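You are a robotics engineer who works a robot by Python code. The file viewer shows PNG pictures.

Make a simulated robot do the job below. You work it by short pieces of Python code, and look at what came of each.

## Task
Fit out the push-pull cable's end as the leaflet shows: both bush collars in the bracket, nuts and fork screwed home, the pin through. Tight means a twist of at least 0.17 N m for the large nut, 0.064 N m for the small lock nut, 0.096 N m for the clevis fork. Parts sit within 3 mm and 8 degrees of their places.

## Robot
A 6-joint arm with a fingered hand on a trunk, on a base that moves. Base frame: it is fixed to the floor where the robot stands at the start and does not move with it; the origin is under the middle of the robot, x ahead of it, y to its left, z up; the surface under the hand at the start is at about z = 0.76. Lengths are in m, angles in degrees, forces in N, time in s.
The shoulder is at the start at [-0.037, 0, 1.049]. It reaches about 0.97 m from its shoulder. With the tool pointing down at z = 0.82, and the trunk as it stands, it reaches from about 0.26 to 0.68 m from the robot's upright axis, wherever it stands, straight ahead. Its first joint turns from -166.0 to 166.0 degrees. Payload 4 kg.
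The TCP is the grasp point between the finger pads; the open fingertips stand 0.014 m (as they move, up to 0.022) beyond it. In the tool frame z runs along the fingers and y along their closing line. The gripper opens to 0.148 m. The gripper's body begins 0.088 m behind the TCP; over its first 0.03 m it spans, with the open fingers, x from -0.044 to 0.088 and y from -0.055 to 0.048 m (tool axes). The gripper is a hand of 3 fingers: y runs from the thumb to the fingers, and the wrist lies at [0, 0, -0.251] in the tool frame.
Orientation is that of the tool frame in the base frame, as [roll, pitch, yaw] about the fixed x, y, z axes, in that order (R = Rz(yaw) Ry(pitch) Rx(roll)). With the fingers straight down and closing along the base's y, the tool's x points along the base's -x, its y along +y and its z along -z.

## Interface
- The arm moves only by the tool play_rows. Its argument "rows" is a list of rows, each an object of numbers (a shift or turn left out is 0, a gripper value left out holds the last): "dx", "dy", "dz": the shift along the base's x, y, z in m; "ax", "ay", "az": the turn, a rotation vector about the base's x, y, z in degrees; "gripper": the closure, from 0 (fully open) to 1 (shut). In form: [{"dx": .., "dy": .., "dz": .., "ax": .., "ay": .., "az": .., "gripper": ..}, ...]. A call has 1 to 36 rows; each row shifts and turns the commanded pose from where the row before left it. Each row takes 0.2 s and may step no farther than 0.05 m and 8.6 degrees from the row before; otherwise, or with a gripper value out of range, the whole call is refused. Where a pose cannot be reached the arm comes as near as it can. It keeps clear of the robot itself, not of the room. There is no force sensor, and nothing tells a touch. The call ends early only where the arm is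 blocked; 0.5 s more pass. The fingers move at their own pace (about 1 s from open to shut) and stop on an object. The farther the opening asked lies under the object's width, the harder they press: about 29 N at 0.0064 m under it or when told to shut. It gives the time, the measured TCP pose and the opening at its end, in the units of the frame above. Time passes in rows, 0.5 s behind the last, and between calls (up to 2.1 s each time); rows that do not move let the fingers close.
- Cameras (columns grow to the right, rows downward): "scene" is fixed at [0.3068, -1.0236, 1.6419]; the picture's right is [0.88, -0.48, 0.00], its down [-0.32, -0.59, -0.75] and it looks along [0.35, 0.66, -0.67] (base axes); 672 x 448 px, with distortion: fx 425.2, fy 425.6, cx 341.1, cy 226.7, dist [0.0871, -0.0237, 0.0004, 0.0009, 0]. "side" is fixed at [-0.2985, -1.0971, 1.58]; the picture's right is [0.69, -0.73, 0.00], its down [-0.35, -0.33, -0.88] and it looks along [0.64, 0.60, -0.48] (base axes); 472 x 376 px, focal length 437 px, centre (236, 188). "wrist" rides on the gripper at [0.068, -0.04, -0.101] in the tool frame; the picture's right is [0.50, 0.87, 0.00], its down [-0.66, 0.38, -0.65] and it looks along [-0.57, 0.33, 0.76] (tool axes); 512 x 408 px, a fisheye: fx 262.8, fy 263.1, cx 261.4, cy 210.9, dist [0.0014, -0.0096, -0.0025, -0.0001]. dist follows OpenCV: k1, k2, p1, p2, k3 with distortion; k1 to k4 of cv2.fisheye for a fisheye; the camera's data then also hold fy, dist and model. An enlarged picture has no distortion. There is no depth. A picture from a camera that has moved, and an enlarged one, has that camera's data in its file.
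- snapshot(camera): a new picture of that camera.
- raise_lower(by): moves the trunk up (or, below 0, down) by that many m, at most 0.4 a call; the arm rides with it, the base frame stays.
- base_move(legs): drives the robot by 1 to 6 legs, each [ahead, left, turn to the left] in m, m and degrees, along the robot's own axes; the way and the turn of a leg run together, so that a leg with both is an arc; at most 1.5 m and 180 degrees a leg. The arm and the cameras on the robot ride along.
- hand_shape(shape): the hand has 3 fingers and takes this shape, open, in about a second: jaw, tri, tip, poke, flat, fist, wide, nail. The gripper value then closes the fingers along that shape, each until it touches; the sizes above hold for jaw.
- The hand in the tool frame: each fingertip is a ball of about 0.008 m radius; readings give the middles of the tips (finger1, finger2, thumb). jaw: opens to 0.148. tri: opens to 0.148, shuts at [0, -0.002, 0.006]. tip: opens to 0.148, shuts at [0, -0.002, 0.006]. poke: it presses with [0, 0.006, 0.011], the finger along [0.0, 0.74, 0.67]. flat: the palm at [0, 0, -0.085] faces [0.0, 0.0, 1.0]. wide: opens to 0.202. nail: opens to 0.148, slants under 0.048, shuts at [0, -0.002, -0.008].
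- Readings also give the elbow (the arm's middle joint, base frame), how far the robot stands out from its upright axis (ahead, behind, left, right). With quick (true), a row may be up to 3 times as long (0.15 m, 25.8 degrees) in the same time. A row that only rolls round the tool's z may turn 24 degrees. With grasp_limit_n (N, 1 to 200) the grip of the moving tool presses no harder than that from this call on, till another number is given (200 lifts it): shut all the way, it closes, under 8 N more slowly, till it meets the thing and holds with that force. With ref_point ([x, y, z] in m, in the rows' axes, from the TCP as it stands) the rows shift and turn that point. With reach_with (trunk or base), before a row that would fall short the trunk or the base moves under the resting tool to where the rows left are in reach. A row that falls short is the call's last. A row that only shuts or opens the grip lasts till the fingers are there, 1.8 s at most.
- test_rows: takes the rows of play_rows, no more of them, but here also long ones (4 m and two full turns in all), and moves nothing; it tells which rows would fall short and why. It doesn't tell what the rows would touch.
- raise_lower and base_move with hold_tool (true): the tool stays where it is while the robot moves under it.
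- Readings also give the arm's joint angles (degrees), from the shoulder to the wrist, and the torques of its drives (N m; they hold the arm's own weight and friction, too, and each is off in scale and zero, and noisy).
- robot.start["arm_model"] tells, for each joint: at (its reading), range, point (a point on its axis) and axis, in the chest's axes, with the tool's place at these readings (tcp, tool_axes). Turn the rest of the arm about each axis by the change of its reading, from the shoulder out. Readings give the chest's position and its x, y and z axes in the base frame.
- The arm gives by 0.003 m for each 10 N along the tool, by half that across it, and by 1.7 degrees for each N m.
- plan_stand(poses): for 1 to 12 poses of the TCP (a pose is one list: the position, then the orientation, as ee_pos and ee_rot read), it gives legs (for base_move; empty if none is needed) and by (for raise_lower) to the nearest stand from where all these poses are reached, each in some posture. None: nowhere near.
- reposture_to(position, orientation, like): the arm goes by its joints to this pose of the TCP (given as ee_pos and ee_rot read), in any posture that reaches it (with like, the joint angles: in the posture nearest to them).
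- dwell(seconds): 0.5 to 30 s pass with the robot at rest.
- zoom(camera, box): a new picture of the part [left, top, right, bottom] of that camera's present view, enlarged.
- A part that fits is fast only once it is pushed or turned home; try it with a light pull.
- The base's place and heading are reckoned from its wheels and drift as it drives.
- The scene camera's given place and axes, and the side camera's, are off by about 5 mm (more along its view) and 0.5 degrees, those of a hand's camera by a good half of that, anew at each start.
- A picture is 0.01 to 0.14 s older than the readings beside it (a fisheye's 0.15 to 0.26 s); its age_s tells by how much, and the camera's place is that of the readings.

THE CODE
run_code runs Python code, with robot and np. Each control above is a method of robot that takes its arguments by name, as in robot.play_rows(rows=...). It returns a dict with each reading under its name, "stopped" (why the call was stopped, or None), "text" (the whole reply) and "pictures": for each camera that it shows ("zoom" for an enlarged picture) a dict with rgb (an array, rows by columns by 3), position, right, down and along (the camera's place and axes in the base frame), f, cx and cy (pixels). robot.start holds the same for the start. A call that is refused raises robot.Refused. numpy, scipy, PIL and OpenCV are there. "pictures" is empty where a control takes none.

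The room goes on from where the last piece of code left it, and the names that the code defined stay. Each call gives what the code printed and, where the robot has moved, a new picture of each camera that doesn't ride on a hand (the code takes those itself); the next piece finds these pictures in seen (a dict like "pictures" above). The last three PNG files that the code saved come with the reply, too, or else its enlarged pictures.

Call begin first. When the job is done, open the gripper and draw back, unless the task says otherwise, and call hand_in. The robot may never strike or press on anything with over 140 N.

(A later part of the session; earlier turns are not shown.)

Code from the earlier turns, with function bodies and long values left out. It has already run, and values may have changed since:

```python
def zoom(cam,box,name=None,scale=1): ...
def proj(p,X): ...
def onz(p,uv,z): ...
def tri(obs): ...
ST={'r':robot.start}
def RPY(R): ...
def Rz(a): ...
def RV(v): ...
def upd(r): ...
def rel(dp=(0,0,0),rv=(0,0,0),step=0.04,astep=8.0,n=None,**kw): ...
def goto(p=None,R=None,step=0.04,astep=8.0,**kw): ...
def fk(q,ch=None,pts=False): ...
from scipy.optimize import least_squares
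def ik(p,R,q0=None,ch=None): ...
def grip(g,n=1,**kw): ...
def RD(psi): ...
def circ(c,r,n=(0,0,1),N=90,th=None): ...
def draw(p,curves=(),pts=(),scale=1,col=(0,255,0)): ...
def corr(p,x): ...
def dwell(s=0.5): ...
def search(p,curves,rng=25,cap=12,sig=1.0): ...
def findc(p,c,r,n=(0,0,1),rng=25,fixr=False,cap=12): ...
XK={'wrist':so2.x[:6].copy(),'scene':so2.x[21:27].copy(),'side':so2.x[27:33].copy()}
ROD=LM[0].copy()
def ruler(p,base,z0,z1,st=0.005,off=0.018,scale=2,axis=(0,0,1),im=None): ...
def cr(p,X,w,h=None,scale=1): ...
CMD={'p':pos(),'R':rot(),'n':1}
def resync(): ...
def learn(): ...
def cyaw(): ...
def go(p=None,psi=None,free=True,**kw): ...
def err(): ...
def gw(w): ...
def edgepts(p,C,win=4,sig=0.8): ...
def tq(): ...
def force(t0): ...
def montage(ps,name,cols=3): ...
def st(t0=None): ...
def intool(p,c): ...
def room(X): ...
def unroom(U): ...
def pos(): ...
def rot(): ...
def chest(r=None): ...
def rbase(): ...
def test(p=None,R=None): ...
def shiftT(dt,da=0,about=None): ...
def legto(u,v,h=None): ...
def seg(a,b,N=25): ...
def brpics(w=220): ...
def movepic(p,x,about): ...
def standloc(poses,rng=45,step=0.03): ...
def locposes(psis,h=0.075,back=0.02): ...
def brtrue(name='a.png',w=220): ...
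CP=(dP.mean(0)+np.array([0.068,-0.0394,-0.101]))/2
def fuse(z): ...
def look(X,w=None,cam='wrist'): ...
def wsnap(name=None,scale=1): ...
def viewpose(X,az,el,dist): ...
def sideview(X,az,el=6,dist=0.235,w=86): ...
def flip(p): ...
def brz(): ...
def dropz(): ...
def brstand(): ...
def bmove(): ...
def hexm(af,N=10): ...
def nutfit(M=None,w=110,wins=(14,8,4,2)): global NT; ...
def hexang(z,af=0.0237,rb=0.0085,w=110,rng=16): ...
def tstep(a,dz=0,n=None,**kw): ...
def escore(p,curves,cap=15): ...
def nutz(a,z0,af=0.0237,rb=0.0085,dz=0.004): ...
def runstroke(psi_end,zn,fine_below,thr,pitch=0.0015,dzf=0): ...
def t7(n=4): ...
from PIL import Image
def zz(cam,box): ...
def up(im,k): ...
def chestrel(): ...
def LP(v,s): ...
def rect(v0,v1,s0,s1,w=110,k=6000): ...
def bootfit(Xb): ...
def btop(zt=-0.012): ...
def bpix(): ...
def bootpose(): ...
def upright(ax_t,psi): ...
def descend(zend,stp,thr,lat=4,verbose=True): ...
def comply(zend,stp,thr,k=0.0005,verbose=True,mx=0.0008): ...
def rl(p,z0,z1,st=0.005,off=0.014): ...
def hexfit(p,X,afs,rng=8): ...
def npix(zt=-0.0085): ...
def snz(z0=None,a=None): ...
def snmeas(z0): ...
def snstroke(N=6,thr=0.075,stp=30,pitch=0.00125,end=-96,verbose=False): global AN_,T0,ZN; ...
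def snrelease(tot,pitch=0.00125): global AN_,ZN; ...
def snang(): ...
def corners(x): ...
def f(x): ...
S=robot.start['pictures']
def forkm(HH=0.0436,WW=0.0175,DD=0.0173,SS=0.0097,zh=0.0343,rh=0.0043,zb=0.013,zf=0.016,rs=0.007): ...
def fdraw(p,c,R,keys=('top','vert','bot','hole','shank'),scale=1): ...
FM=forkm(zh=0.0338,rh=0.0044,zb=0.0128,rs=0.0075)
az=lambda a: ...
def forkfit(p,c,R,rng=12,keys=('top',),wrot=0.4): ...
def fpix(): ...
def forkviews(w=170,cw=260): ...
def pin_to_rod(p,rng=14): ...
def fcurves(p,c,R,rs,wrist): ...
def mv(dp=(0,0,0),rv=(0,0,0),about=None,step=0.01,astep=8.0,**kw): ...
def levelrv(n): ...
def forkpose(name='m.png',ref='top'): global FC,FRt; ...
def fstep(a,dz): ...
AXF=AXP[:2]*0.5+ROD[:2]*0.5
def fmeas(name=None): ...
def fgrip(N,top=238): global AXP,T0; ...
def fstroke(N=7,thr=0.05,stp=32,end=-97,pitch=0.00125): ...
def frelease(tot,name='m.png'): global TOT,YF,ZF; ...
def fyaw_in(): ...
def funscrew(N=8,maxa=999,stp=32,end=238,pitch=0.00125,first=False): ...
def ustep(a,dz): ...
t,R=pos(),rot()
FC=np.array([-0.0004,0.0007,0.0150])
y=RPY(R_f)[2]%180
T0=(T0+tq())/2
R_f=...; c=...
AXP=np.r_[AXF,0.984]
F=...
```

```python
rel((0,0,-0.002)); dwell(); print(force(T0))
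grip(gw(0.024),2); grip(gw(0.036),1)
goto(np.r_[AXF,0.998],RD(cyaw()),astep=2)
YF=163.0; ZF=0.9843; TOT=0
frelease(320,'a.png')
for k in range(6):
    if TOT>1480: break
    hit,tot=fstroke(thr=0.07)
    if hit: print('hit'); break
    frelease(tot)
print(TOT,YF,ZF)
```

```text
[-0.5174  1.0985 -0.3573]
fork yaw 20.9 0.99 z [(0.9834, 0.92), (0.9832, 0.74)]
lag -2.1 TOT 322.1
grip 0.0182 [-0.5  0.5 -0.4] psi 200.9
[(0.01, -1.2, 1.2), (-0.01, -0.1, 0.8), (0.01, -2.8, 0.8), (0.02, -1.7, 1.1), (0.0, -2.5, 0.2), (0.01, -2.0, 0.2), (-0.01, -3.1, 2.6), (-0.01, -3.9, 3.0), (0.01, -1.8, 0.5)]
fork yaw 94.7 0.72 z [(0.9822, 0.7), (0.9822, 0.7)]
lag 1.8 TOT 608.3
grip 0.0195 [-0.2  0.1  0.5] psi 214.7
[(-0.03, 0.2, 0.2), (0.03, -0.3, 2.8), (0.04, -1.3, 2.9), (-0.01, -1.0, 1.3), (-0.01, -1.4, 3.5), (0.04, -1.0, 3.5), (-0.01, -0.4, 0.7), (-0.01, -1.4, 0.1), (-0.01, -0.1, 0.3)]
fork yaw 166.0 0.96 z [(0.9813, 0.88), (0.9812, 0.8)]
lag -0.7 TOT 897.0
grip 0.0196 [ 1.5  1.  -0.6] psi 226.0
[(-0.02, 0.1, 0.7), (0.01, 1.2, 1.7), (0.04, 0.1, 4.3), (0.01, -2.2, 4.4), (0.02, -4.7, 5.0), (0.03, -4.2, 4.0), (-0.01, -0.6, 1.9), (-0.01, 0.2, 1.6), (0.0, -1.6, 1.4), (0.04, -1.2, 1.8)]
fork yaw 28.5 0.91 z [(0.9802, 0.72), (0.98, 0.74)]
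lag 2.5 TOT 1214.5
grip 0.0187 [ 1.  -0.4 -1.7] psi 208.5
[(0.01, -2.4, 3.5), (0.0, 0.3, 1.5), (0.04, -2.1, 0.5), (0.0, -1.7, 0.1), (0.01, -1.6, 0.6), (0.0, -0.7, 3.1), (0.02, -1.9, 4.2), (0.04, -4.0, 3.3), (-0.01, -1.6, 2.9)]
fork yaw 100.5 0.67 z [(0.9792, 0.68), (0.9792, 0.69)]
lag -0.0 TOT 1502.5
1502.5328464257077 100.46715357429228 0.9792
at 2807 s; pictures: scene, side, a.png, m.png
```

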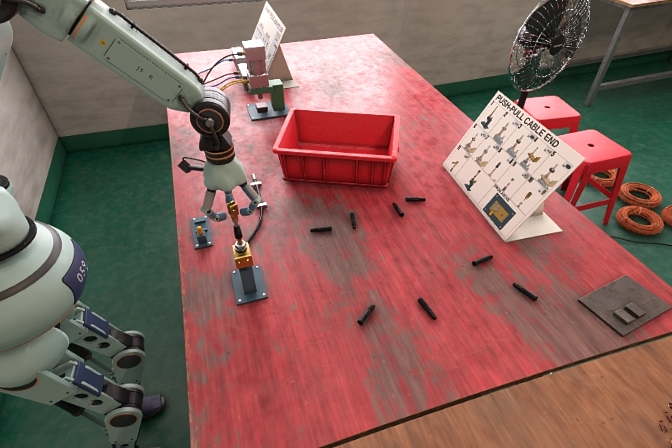

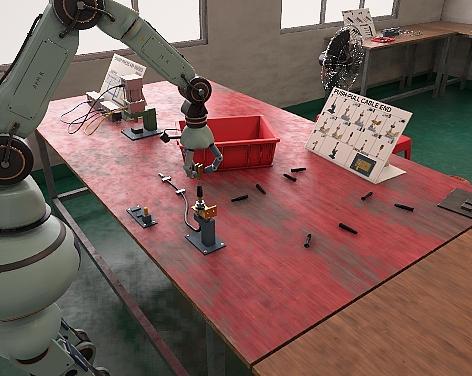

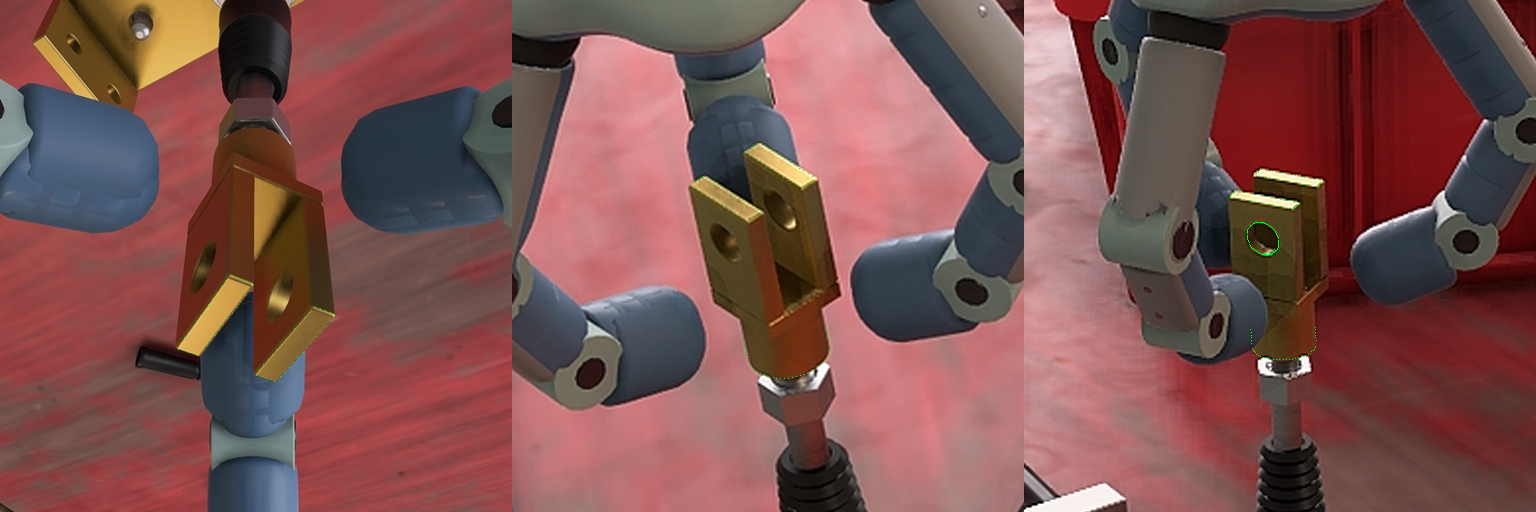

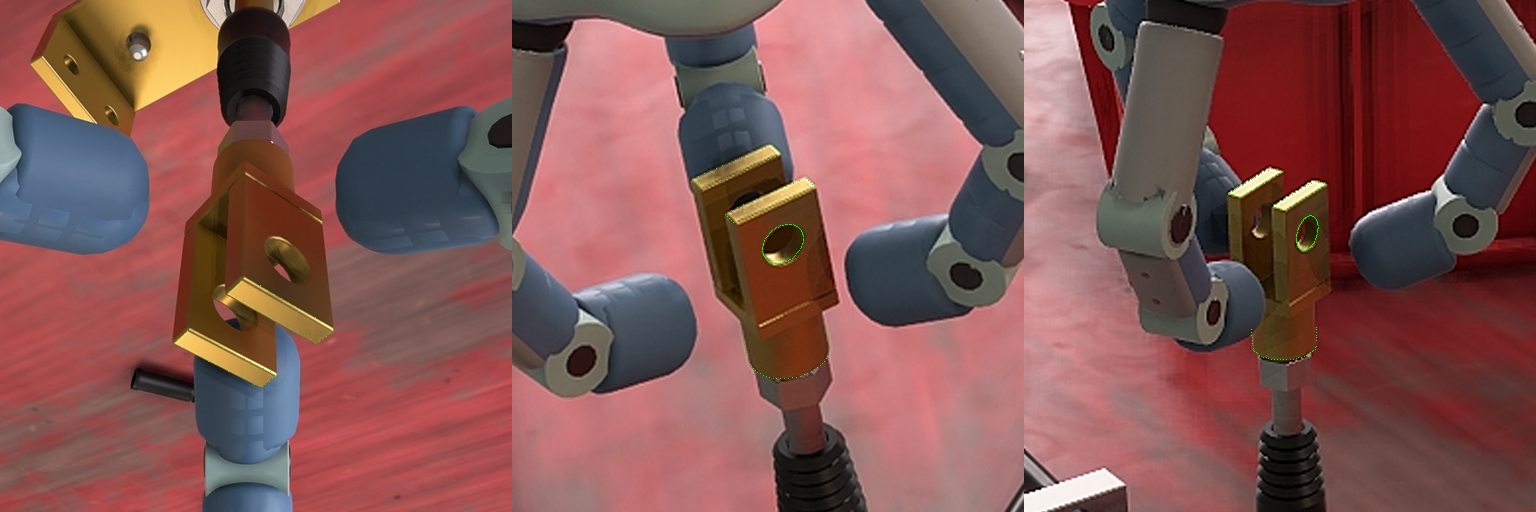

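```python
hit,tot=fstroke(thr=0.07,end=YF+120-250,stp=31); print(hit,tot)
frelease(tot)
fgrip(17); YG=YF; PG=cyaw(); z7=0.012
print(t7(3),fyaw_in())
t=0
for i in range(22):
    mv((0,0,-0.00001),(0,0,-6 if t<0.06 else -3.5),about=AXP); t=t7(4); y,lag,q=fyaw_in()
    print('psi',round(cyaw(),1),'t7',round(t-z7,3),'fork',round(y,1),'lag',round(lag,1),round(q,2),np.round(force(T0),1))
    if t-z7>0.17 or lag>24 or (t-z7>0.125 and 150<y<171): break
frelease(PG-cyaw()-lag,'m.png')
```

```text
grip 0.0179 [ 0.7 -0.8 -0.8] psi 220.5
[(0.0, 0.1, 1.5), (-0.02, -0.4, 0.2), (0.05, -0.1, 3.9), (0.01, -0.3, 4.7), (0.04, -2.2, 4.0), (0.0, -1.9, 4.2), (0.057, -2.5, 3.1), (0.047, -1.9, 4.3)]
False 248
fork yaw 35.7 0.91 z [(0.9783, 0.69), (0.9783, 0.72)]
lag 3.2 TOT 1747.3
grip 0.0188 [-0.1 -0.8 -1.1] psi 215.7
0.03333333333333333 (np.float64(34.70085981210373), np.float64(-0.9774113738165227), 0.958904109589041)
psi 209.7 t7 0.013 fork 29.1 lag -0.5 0.99 [ 0.9  0.3 -1.4]
psi 203.7 t7 0.023 fork 23.5 lag -0.2 0.99 [ 3.3 -1.8 -2.7]
psi 197.7 t7 0.013 fork 17.6 lag -0.1 0.96 [ 1.   0.  -0.6]
psi 191.7 t7 0.01 fork 11.8 lag 0.2 0.97 [ 0.9 -0.2 -0.8]
psi 185.7 t7 0.045 fork 5.9 lag 0.2 0.97 [ 3.8 -2.3 -4.7]
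psi 179.7 t7 0.091 fork 0.7 lag 1.0 0.99 [ 3.5 -3.1 -5.4]
psi 176.2 t7 0.113 fork 177.9 lag 1.7 0.97 [ 3.1 -3.  -4.6]
psi 172.7 t7 0.121 fork 174.5 lag 1.8 0.98 [ 2.7 -2.8 -2.8]
psi 169.2 t7 0.141 fork 172.0 lag 2.8 0.94 [ 3.  -3.1 -5.1]
psi 165.7 t7 0.143 fork 170.2 lag 4.5 0.95 [-0.1 -0.5 -0.2]
fork yaw 169.7 0.91 z [(0.9782, 0.8), (0.9781, 0.74)]
lag -0.6 TOT 1793.3
at 2870 s; pictures: scene, side, m.png
```

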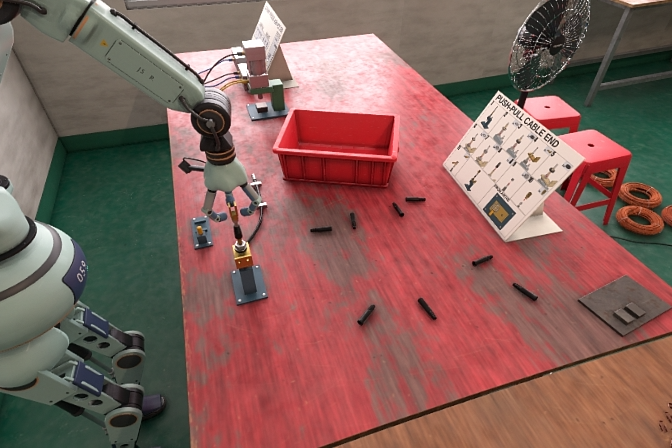

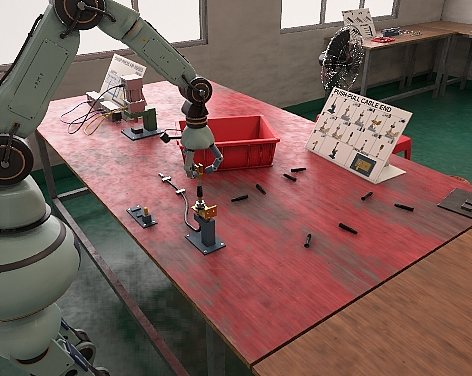

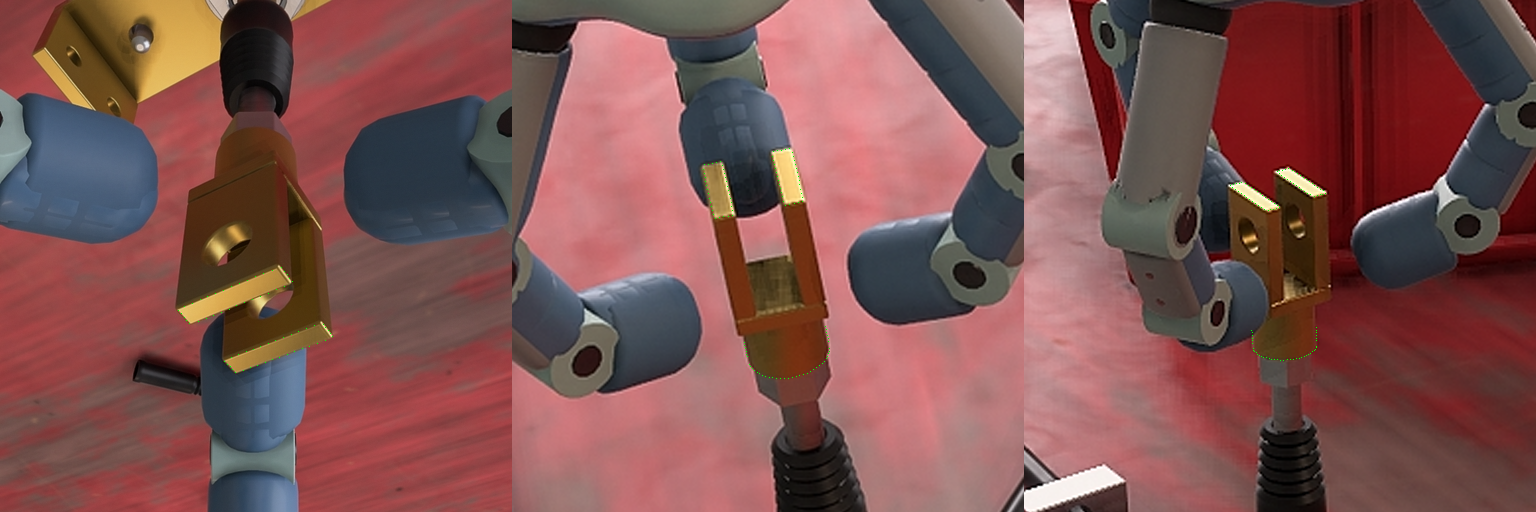

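```python
go(np.r_[AXF,1.07],110,step=0.02)
PN=np.array([0.3947,-0.0322,0.8185])
go(np.r_[PN[:2],1.07]); go(np.r_[PN[:2],0.90],step=0.04)
ob=[];ims=[]
for psi in (110,20,-70):
    go(np.r_[PN[:2],0.86],psi,step=0.02); p=look(PN-[0,0,0.008],86); c,r,s=findc(p,PN,0.0045,rng=30,cap=5); print(np.round(c,4),round(r*1000,2),s); ob.append((p,proj(p,c))); ims.append(draw(p,[circ(c,r)]))
print(tri(ob))
go(None,110)
Pd=look(PN-[0,0,0.015],cam='side',w=24)
montage(ims+[ruler(Pd,np.r_[PN[:2],0],0.785,0.82,scale=1,off=0.02),look(PN-[0,0,0.015],cam='scene',w=36)],'m.png',3)
sc_=corr(S['scene'],XK['scene']); print('wall',room(onz(sc_,[62,150],0.0)),room(onz(sc_,[5,335],0.0)))
```

```text
[ 0.3947 -0.032   0.8185] 4.49 0.98
[ 0.3934 -0.0311  0.8185] 4.47 0.86
[ 0.3937 -0.0309  0.8185] 4.71 0.89
(array([ 0.394 , -0.0312,  0.8195]), [0.45, 0.56, 0.19])
wall [-0.5128  2.1318  0.    ] [-0.5345  0.5658  0.    ]
at 2885 s; pictures: scene, side, m.png
```

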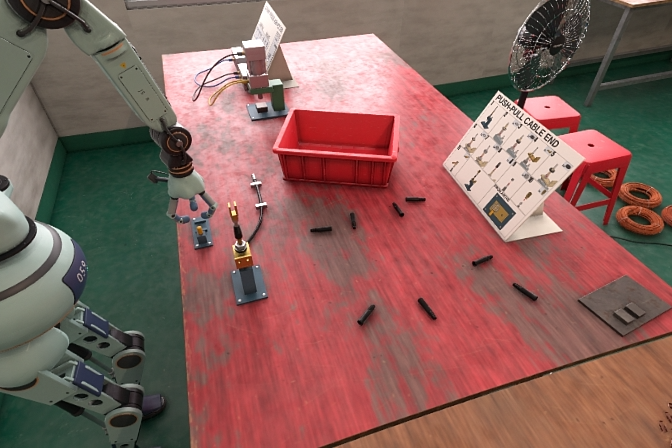

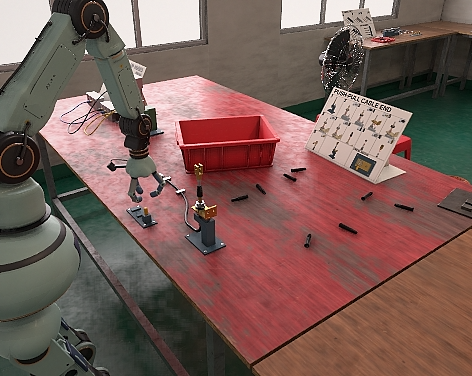

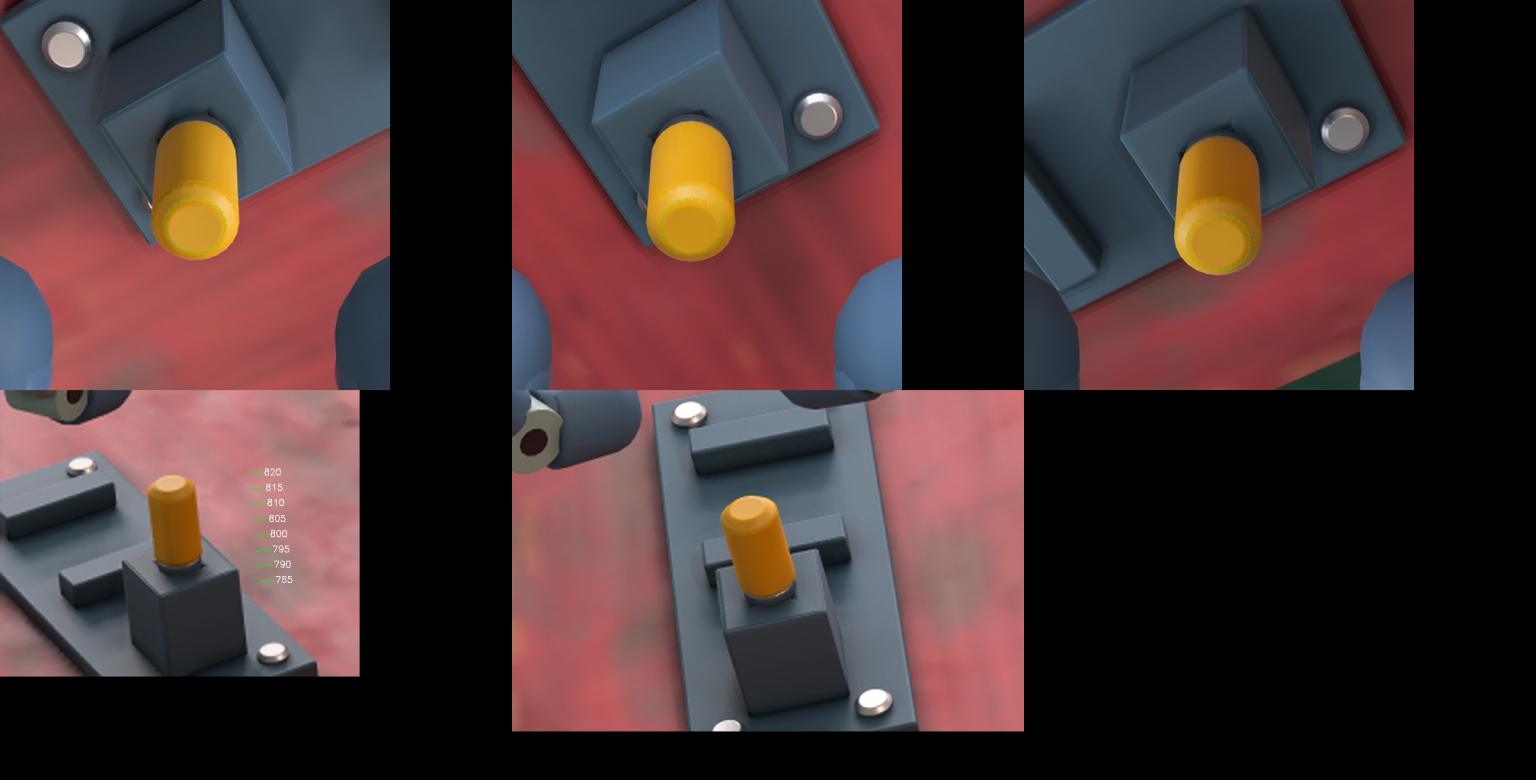

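```python
HOLE=np.r_[ROD[:2],0.9781+0.0338]; DU=az(169.7+180)
def RH(roll=0,pitch=0):
    """tool level, pointing along the hole; camera on top for roll 0"""
    R=RD(349.7-30)                      # camera on the far side
    R=RV(np.cross(DU,[0,0,1])*(90-pitch))@R
    return RV(R[:,2]*roll)@R
R=RH(); print(np.round(R,2),np.round(R@CP,3),room(HOLE))
b=rbase(); c0,C0=chest()
for u in (0.02,-0.06,-0.12,-0.18):
    sh=unroom([u-b[0],-0.1465-b[1],0])
    for d in (0.06,0.02):
        q,e=ik(HOLE-DU*d,R,q0=[0,20,0,120,0,-50,115],ch=(c0+sh,C0)); P_=fk(q,(c0+sh,C0),pts=True)[2]
        print(u,d,np.round(q,1),round(e,1),np.round(room(P_[3]),3))
```

```text
[[-0.09 -0.15  0.98]
 [-0.49 -0.85 -0.18]
 [ 0.87 -0.5  -0.  ]] [-0.1    0.018  0.079] [ 0.4935 -0.1466  1.0119]
0.02 0.06 [ -15.6   55.1    0.   147.    28.7 -115.   131.3] 51.5 [ 0.341 -0.063  1.32 ]
0.02 0.02 [  -1.3   52.6    0.   147.     1.2 -115.   120.4] 16.2 [ 0.345 -0.144  1.334]
-0.06 0.06 [  -1.    49.4    0.   144.2    0.6 -108.3  120.1] 0.0 [ 0.255 -0.146  1.352]
-0.06 0.02 [  -0.9   48.3    0.   138.1    0.5 -101.   120. ] 0.0 [ 0.251 -0.147  1.359]
-0.12 0.06 [ -0.9  48.1   0.  134.8   0.5 -97.6 120. ] 0.0 [ 0.191 -0.147  1.36 ]
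-0.12 0.02 [ -0.8  48.3   0.  128.1   0.4 -91.1 119.9] 0.0 [ 0.191 -0.147  1.358]
-0.18 0.06 [ -0.8  48.7   0.  124.7   0.4 -88.  119.9] 0.0 [ 0.133 -0.147  1.356]
-0.18 0.02 [ -0.7  50.    0.  117.4   0.4 -82.  119.9] 0.0 [ 0.137 -0.147  1.349]
at 2885 s; pictures: none, as the robot has not moved
```

```python
PN=np.array([0.3941,-0.0313,0.819])
grip(gw(0.026),2)
go(np.r_[PN[:2],0.83],-40.3,step=0.015); go(np.r_[PN[:2],0.7995],-40.3,step=0.01)
p=look(PN-[0,0,0.008],110); c,r,s=findc(p,PN,0.0045,rng=20,cap=5,fixr=True); e=intool(p,c); print(np.round(e*1000,1),s,err()[0])
if np.hypot(e[0],e[1])>0.0009:
    d=rot()@np.r_[e[:2],0]; rel(np.r_[d[:2]*0.8,0]); dwell()
    p=look(PN-[0,0,0.008],110); c,r,s=findc(p,PN,0.0045,rng=20,cap=5,fixr=True); e=intool(p,c); print(np.round(e*1000,1),s,err()[0])
T0=tq(); dwell(); T0=(T0+tq())/2
for w in (0.019,0.015): grip(gw(w),2,grasp_limit_n=9); dwell(); st(T0)
grip(1.0,2,grasp_limit_n=9); dwell(); st(T0)
def ppix():
    p=fuse(zoom('wrist',[196,130,326,260])); X=pos()+rot()@np.array([0,0,-0.0195]); c,r,s=findc(p,X,0.0045,rng=25,cap=5,fixr=True); return np.round(proj(p,c),1),s,draw(p,[circ(c,r)])
L=[ppix()]
for i in range(8):
    rel((0,0,0.004)); dwell(); F=force(T0); print(round(CMD['p'][2],4),np.round(F,1))
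    if np.linalg.norm(F)>7: break
L.append(ppix()); dwell(8); L.append(ppix())
for l in L: print(l[:2])
X=pos()
montage([l[2] for l in L]+[look(X-[0,0,0.008],cam='side',w=30),look(X-[0,0,0.008],cam='scene',w=46)],'m.png',3)
```

```text
[  0.6  -0.9 -17.2] 0.92 [-1.6 -0.7  2.2]
[ -0.3   0.1 -16.5] 0.91 [-1.   0.2  2.3]
0.0189 [[14.3, 8.0, -8.1], [-15.1, 8.3, -8.4], [-0.3, -18.1, -7.6]] [-1.   0.1  2.3] [ 0.1 -0.  -0.4]
0.0151 [[13.5, 7.2, -7.8], [-14.2, 7.7, -8.4], [-0.2, -15.2, -8.3]] [-1.   0.1  2.3] [-0.1  0.3 -1.6]
0.0101 [[11.4, 5.9, -8.7], [-11.3, 5.6, -9.3], [-0.5, -11.4, -9.4]] [-1.   0.1  2.2] [-0.1  0.2 -1.6]
0.8037 [-0.2 -0.1  0.5]
0.8077 [ 0.1 -0.2 -0.9]
0.8117 [-0.  -0.1 -1.3]
0.8157 [ 0.2  0.4 -1.6]
0.8197 [ 0.7 -0.4 -1.8]
0.8237 [ 0.1 -0.8 -1.5]
0.8277 [-0.   0.1 -1. ]
0.8317 [-0.   0.  -1.1]
(array([251.4, 400.3]), np.float64(0.98))
(array([249.8, 397.5]), np.float64(0.97))
(array([247.3, 398. ]), np.float64(0.97))
at 2914 s; pictures: scene, side, m.png
```

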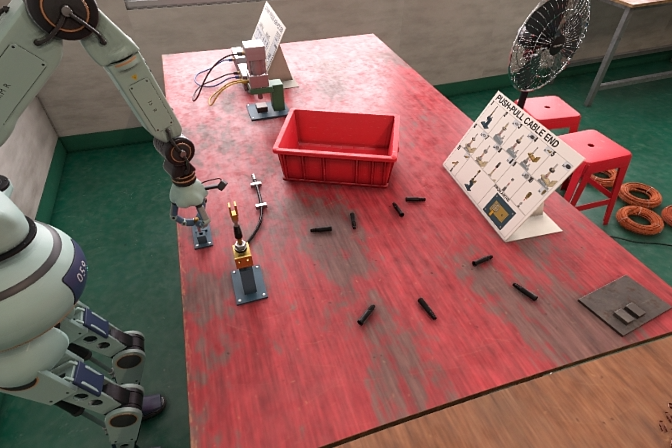

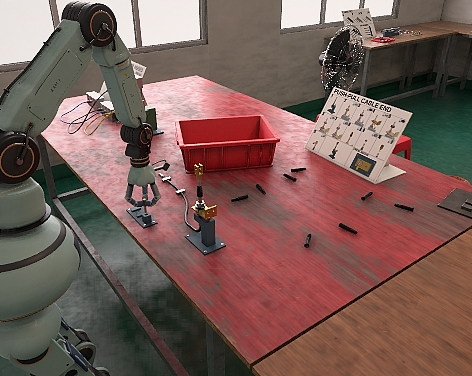

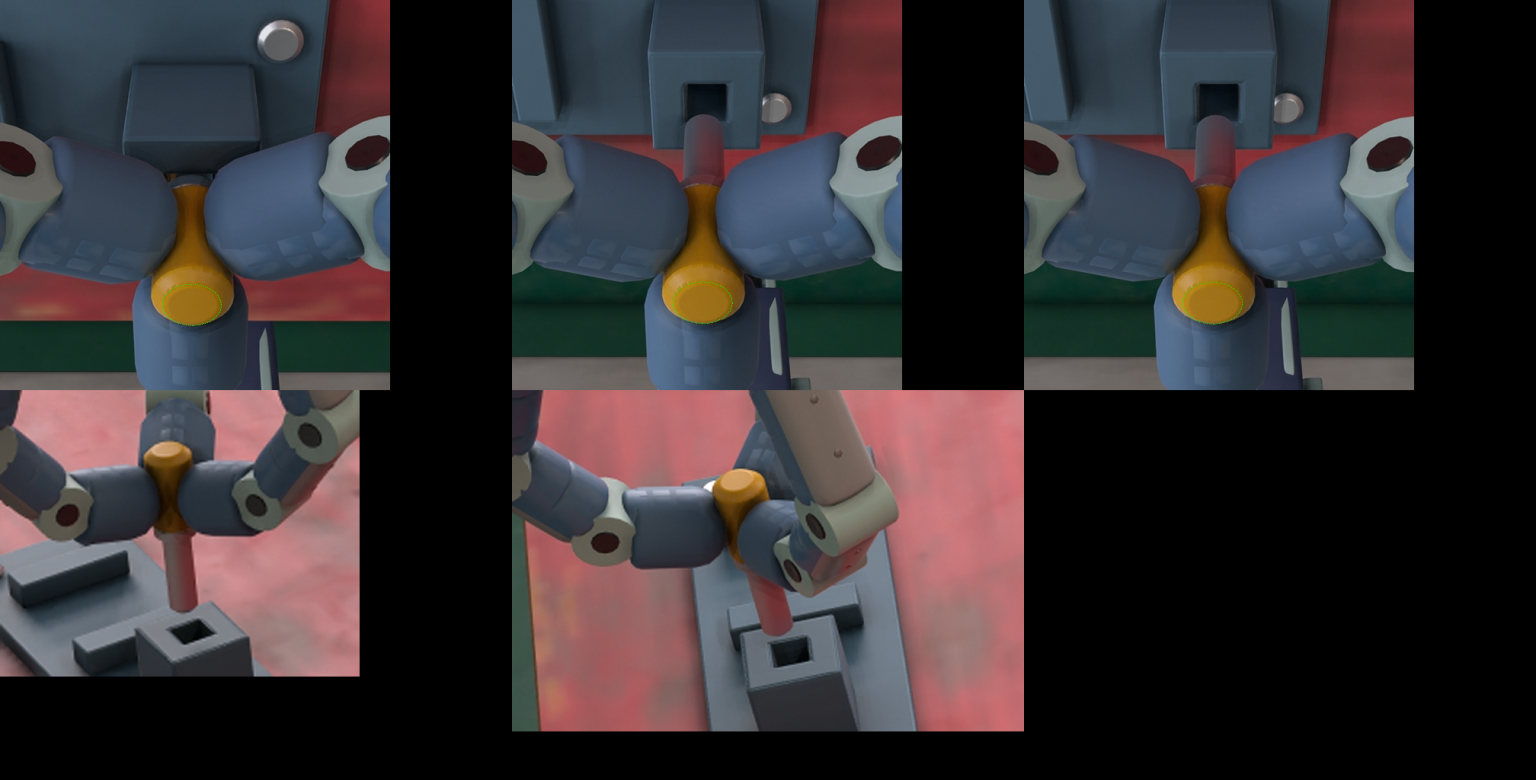

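```python
go(np.r_[PN[:2],1.0],step=0.03)
b=rbase(); print(b)
go(unroom([0.46,b[1]+0.0,1.13]),-40.3,step=0.03)
print(ST['r']['joint angles'],ppix()[:2])
tgt=unroom([0.60,b[1],1.13])
print(test(tgt,RH()))
q=np.array(ST['r']['joint angles'])
for k in range(0,11):
    q,e=ik(pos()+(tgt-pos())*k/10,RH(0,90-9*k),q0=q); print(np.round(q,1),round(e,1))
```

```text
[ 0.0248 -0.0772 -0.3349]
[-0.5, 8.8, 0.0, 105.9, 0.2, 60.7, 120.0] (array([246.6, 398.3]), np.float64(0.95))
every row is in reach
fingertips at the last pose, as now bent (base frame): [[0.5, -0.18, 1.138], [0.501, -0.17, 1.12], [0.502, -0.16, 1.138]]
[ -0.5   8.9   0.  105.7  -0.1  60.8 120.2] 0.0
[ -0.6   5.5   0.  110.8  -0.1  50.  120.3] 0.0
[ -0.6   2.8   0.  116.1  -0.2  38.5 120.4] 0.0
[ -0.7   0.9   0.  121.4  -0.4  26.1 120.6] 0.0
[ -0.7   0.1   0.  126.5  -1.1  12.8 121.3] 0.0
[ -0.7   0.6   0.  131.2  12.9  -1.4 107.4] 0.0
[ -0.8   2.8   0.  135.1   1.3 -16.5 118.9] 0.0
[ -0.8   6.8   0.  138.    0.8 -32.4 119.5] 0.0
[ -0.8  12.5   0.  139.4   0.6 -48.5 119.7] 0.0
[ -0.9  19.5   0.  139.1   0.6 -64.2 119.8] 0.0
[ -0.9  27.1   0.  136.9   0.5 -78.6 119.8] 0.0
at 2918 s; pictures: scene, side, 4432_zoom.png
```

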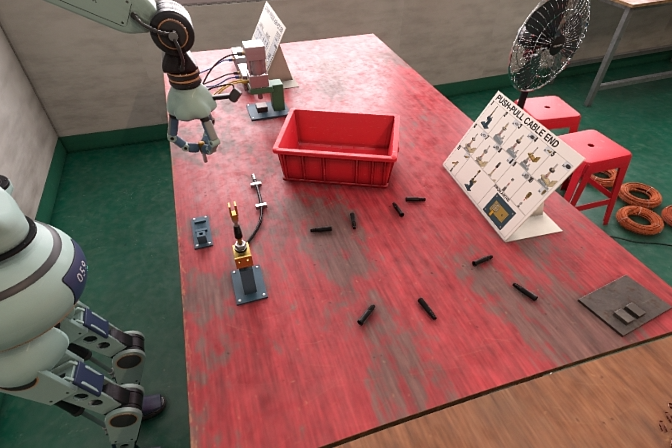

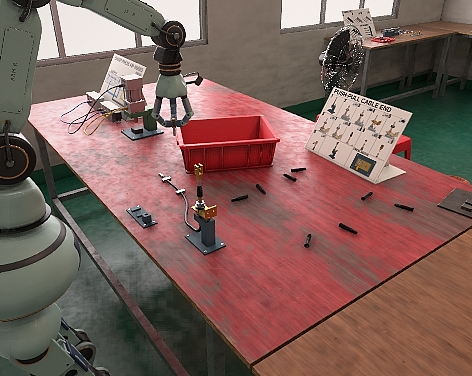

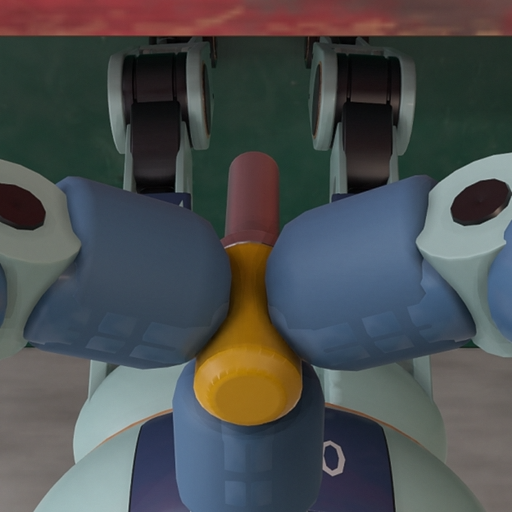

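```python
goto(tgt,RH(),astep=6); dwell(); print(ST['r']['joint angles'],err(),ppix()[:2])
dwell(5); print(ppix()[:2])
r=upd(robot.base_move(legs=[[float(x) for x in legto(-0.135,-0.1465,0)]])); dwell(); resync(); print(r['stopped'],rbase(),room(pos()),ppix()[:2])
p=wsnap(); Image.fromarray(draw(p,[np.r_[ROD[:2],0.9781]+C@Rz(169.7).T for k in ('top','hole') for C in FM[k]],scale=2)).save('a.png')
```

```text
[-0.8, 26.8, 0.0, 137.1, 0.4, -78.6, 119.6] (array([-0.7,  0. ,  1.7]), array([-0.3 ,  0.  ,  0.05])) (array([244.8, 394.8]), np.float64(0.84))
(array([248.6, 395.8]), np.float64(0.86))
None [-0.1429 -0.1509  0.1651] [ 0.435  -0.1425  1.1322] (array([249.1, 395.9]), np.float64(0.83))
at 2930 s; pictures: scene, side, a.png
```

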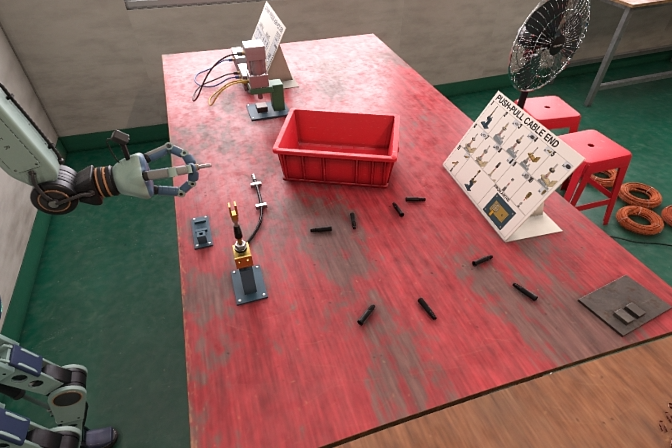

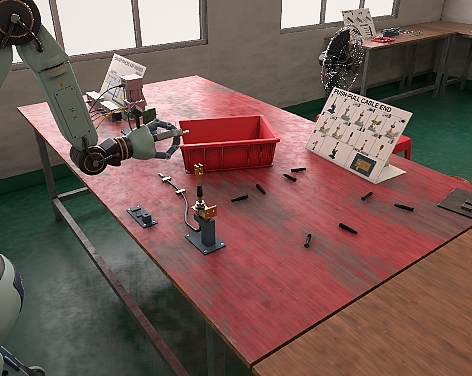

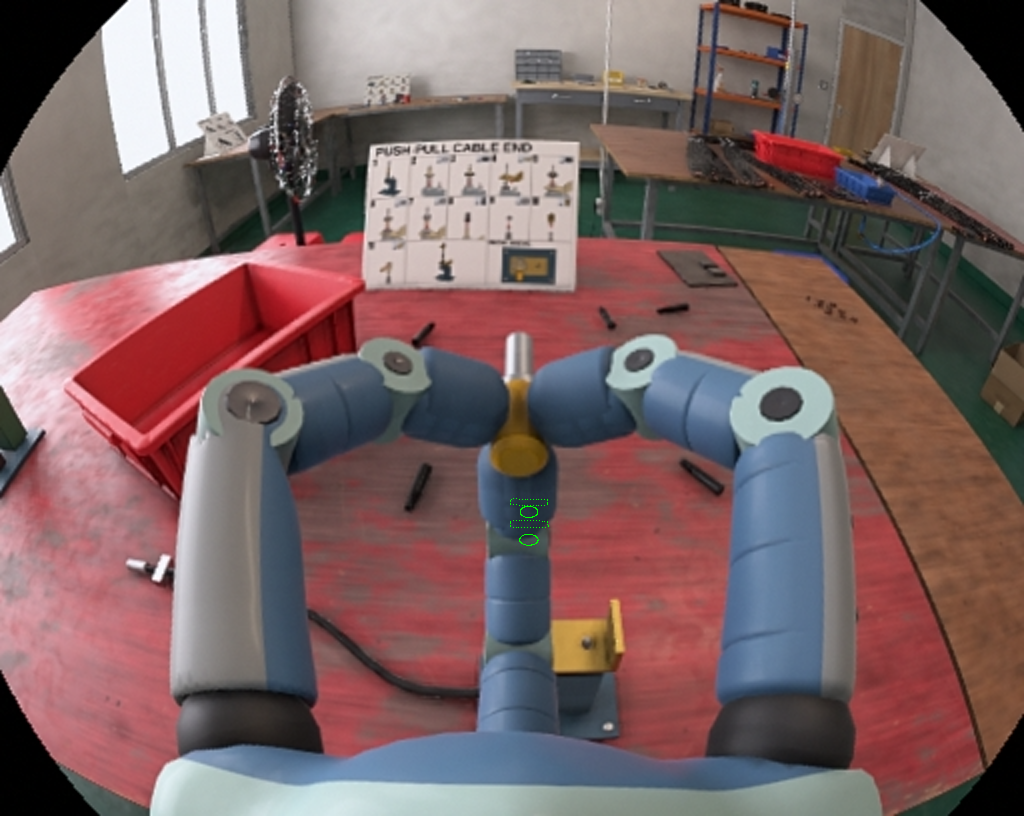

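```python
P0=HOLE-DU*0.085
print(test(P0,RH()))
goto(np.r_[P0[:2],1.13],RH()); goto(P0,RH(),step=0.025); dwell(); learn()
def pinm(r=0.00375,z0=0.0062,z1=0.0295):
    return dict(r=r,z0=z0,z1=z1)
def pviews(w=150,cw=330):
    X=(HOLE-DU*0.009+pos())/2
    return [look(X,w),cr(look(X,cam='scene'),X,cw,cw,512/cw),cr(look(X,cam='side'),X,cw,cw,512/cw)]
FO=np.r_[ROD[:2],0.9781]; RFo=Rz(169.7)
def pcurves(p,c,n,r=0.00375,s0=-0.022,s1=-0.0015):
    """c: the middle of the pin's tip, n: its axis"""
    l=np.cross(n,c-p['position']); l/=np.linalg.norm(l)
    return [seg(c+n*s0+sg*l*r,c+n*s1+sg*l*r,20) for sg in(-1,1)]
PV=pviews(); t,R=PV[0]['ee']; c=t+R@[0,0,0.0295]; n=R[:,2]
montage([draw(p,[FO+C@RFo.T for k in('top','hole') for C in FM[k]]+pcurves(p,c,n)+[circ(c,0.00375,n)]) for p in PV],'m.png',3)
```

```text
every row is in reach
fingertips at the last pose, as now bent (base frame): [[0.302, -0.23, 1.017], [0.303, -0.219, 0.999], [0.304, -0.21, 1.017]]
at 2933 s; pictures: scene, side, m.png
```

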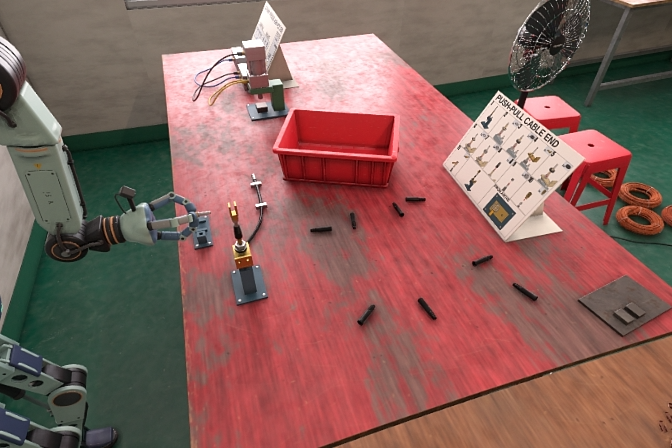

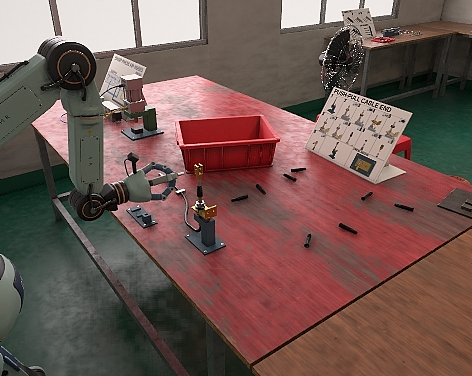

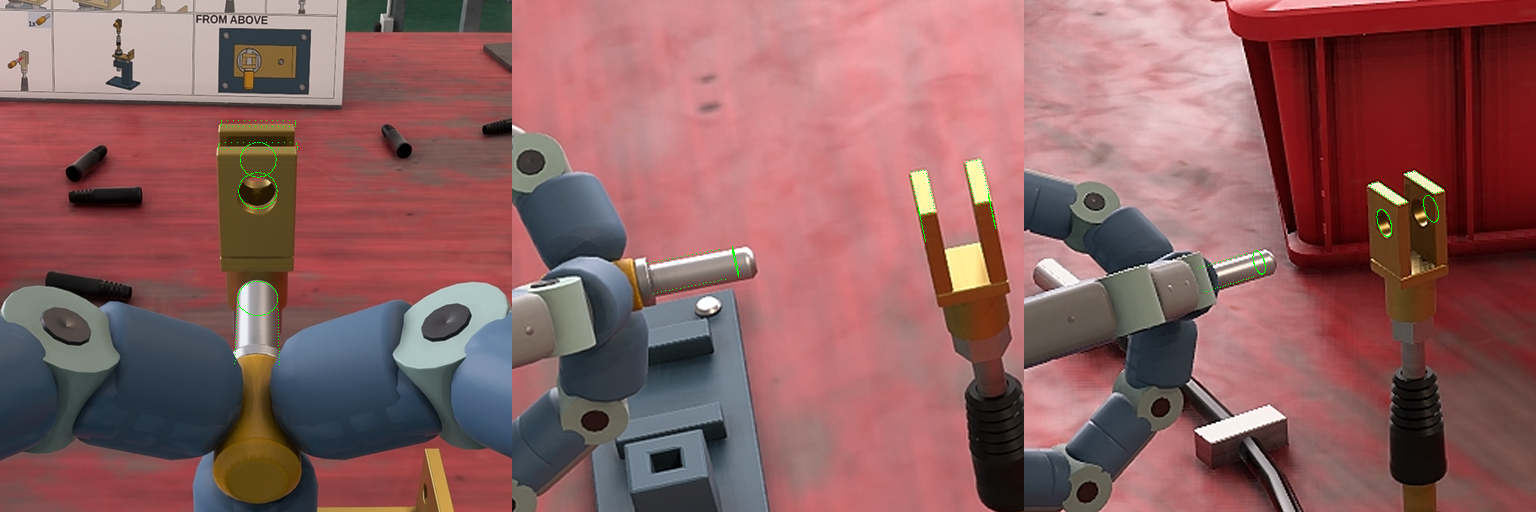

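```python
shiftT(DU*0.0043)
goto(HOLE-DU*(0.00865+0.012+0.0295),RH(),step=0.012); dwell(); learn()
EV=np.cross([0,0,1],DU)
def pinfit(name='m.png',tipz=0.0295,s0=-0.021,s1=-0.003):
    PV=pviews(130,260); t,R=PV[0]['ee']; c=t+R@[0,0,tipz]; n=R[:,2]; PQ=[]
    for i,p in enumerate(PV):
        cv=[FO+C@RFo.T for C in FM['top']]
        sh,sc=search(p,cv,rng=10)
        E=[]
        q=dict(p); q['cx']=p['cx']+sh[0]; q['cy']=p['cy']+sh[1]; q.pop('_g',None)
        A_=[];b_=[]
        for C in cv:
            Ee,ok,Nn=edgepts(q,C,win=2); d=np.sum((Ee-proj(q,C))*Nn,1); A_+=list(Nn[ok]); b_+=list(d[ok])
        d=least_squares(lambda x:np.array(A_)@x-np.array(b_),[0,0],loss='soft_l1',f_scale=0.5).x
        q['cx']+=d[0]; q['cy']+=d[1]; PQ.append(q)
    x=np.zeros(4); r=0.0038
    def pose(x): 
        nn=n+EV*x[2]/57.3+np.array([0,0,x[3]/57.3]); return c+EV*x[0]/1000+np.array([0,0,x[1]/1000]),nn/np.linalg.norm(nn)
    # coarse search
    best=None
    for a in np.arange(-3,3.1,0.3):
        sc=escore(PQ[0],pcurves(PQ[0],*pose([a,0,0,0]),r,-0.014,s1),25)
        if best is None or sc>best[0]: best=(sc,a)
    x[0]=best[1]; best=None
    for a in np.arange(-3,3.1,0.3):
        sc=escore(PQ[1],pcurves(PQ[1],*pose([x[0],a,0,0]),r,s0,s1),25)
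        if best is None or sc>best[0]: best=(sc,a)
    x[1]=best[1]
    rg=[(-0.014,s1),(s0,s1),(-0.014,s1)]
    for win in (4,3,2):
        ob=[]
        for p,g in zip(PQ,rg):
            for k,C in enumerate(pcurves(p,*pose(x),r,*g)):
                E,ok,Nn=edgepts(p,C,win=win); ob.append((p,g,k,ok,E,Nn))
        def f_(x): return np.concatenate([np.sum((proj(p,pcurves(p,*pose(x),r,*g)[k])-E)*Nn,1)[ok] for p,g,k,ok,E,Nn in ob]+[x[2:]*0.1])
        s=least_squares(f_,x,loss='cauchy',f_scale=0.7); x=s.x
    cc,nn=pose(x); off=cc-HOLE
    print('tip gap',round(-(off@DU)*1000-8.65,1),'side',round(off@EV*1000,2),'up',round(off[2]*1000,2),'yaw',round(np.degrees(nn@EV),1),'pitch',round(np.degrees(nn[2]),1),'in hand',np.round(x,1),round(np.mean(abs(s.fun)<1),2))
    montage([draw(p,[FO+C@RFo.T for C in FM['top']]+[FO+FM['hole'][1]@RFo.T]+pcurves(p,cc,nn,r,*g)+[circ(cc,0.0025,nn)]) for p,g in zip(PQ,rg)],name,3)
    return cc,nn
cc,nn=pinfit()
```

```text
tip gap 12.5 side -0.56 up 0.66 yaw -0.1 pitch 0.1 in hand [-0.1 -0.9 -0.1  0.1] 0.67
at 2935 s; pictures: scene, side, m.png
```

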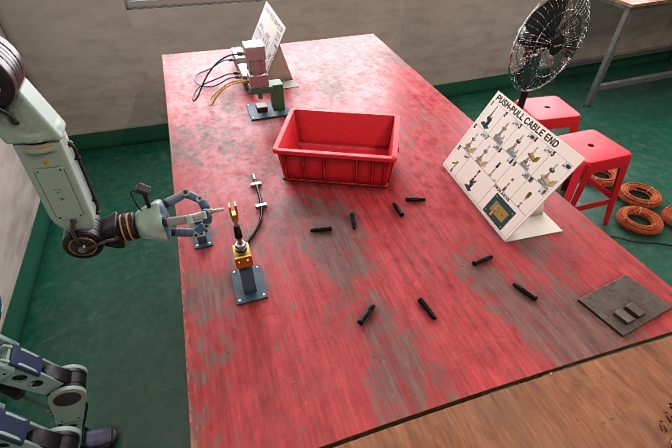

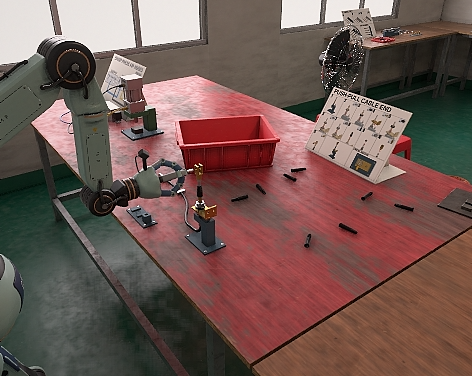

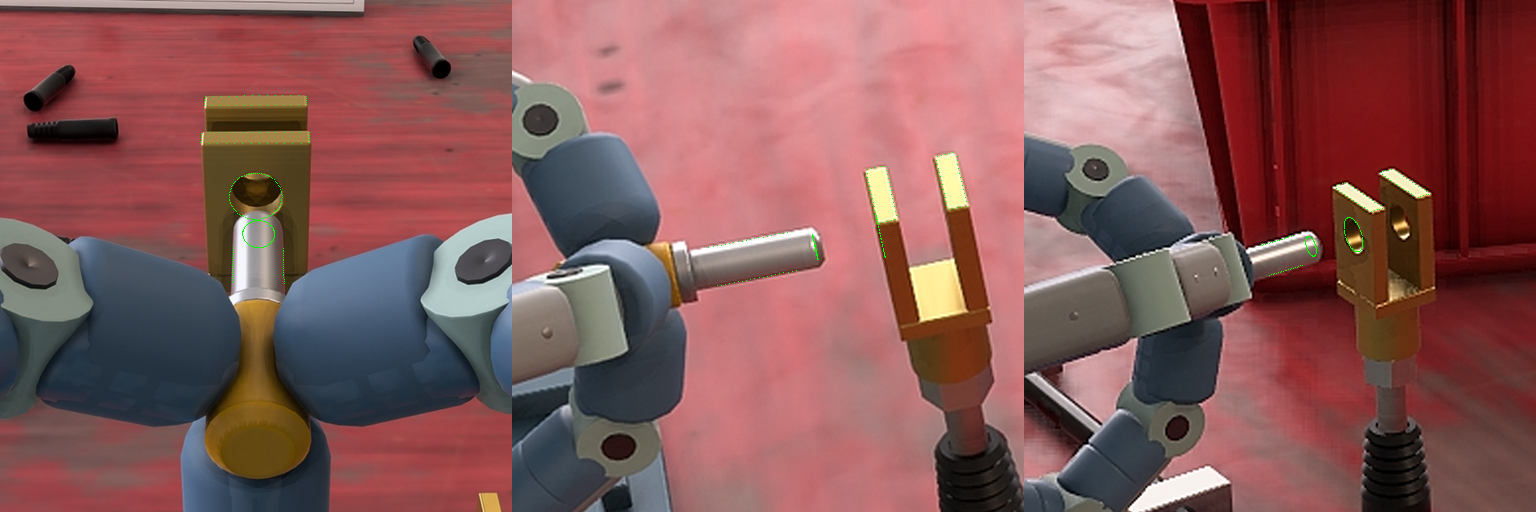

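```python
def pcorr(cc,k=1.0): o=cc-HOLE; return -k*(o-DU*(o@DU))
rel(pcorr(cc)+DU*0.005); dwell(); cc,nn=pinfit(tipz=0.0308)
rel(pcorr(cc,0.7)+DU*0.003); dwell(); cc,nn=pinfit(tipz=0.0308)
T0=tq(); dwell(); T0=(T0+tq())/2
```

```text
tip gap 5.4 side -0.26 up -0.64 yaw 0.2 pitch -0.1 in hand [-0.7 -0.5  0.1 -0. ] 0.76
tip gap 2.9 side -0.25 up -0.13 yaw 0.3 pitch -0.8 in hand [-1.1 -0.8  0.2 -0.7] 0.77
at 2937 s; pictures: scene, side, m.png
```

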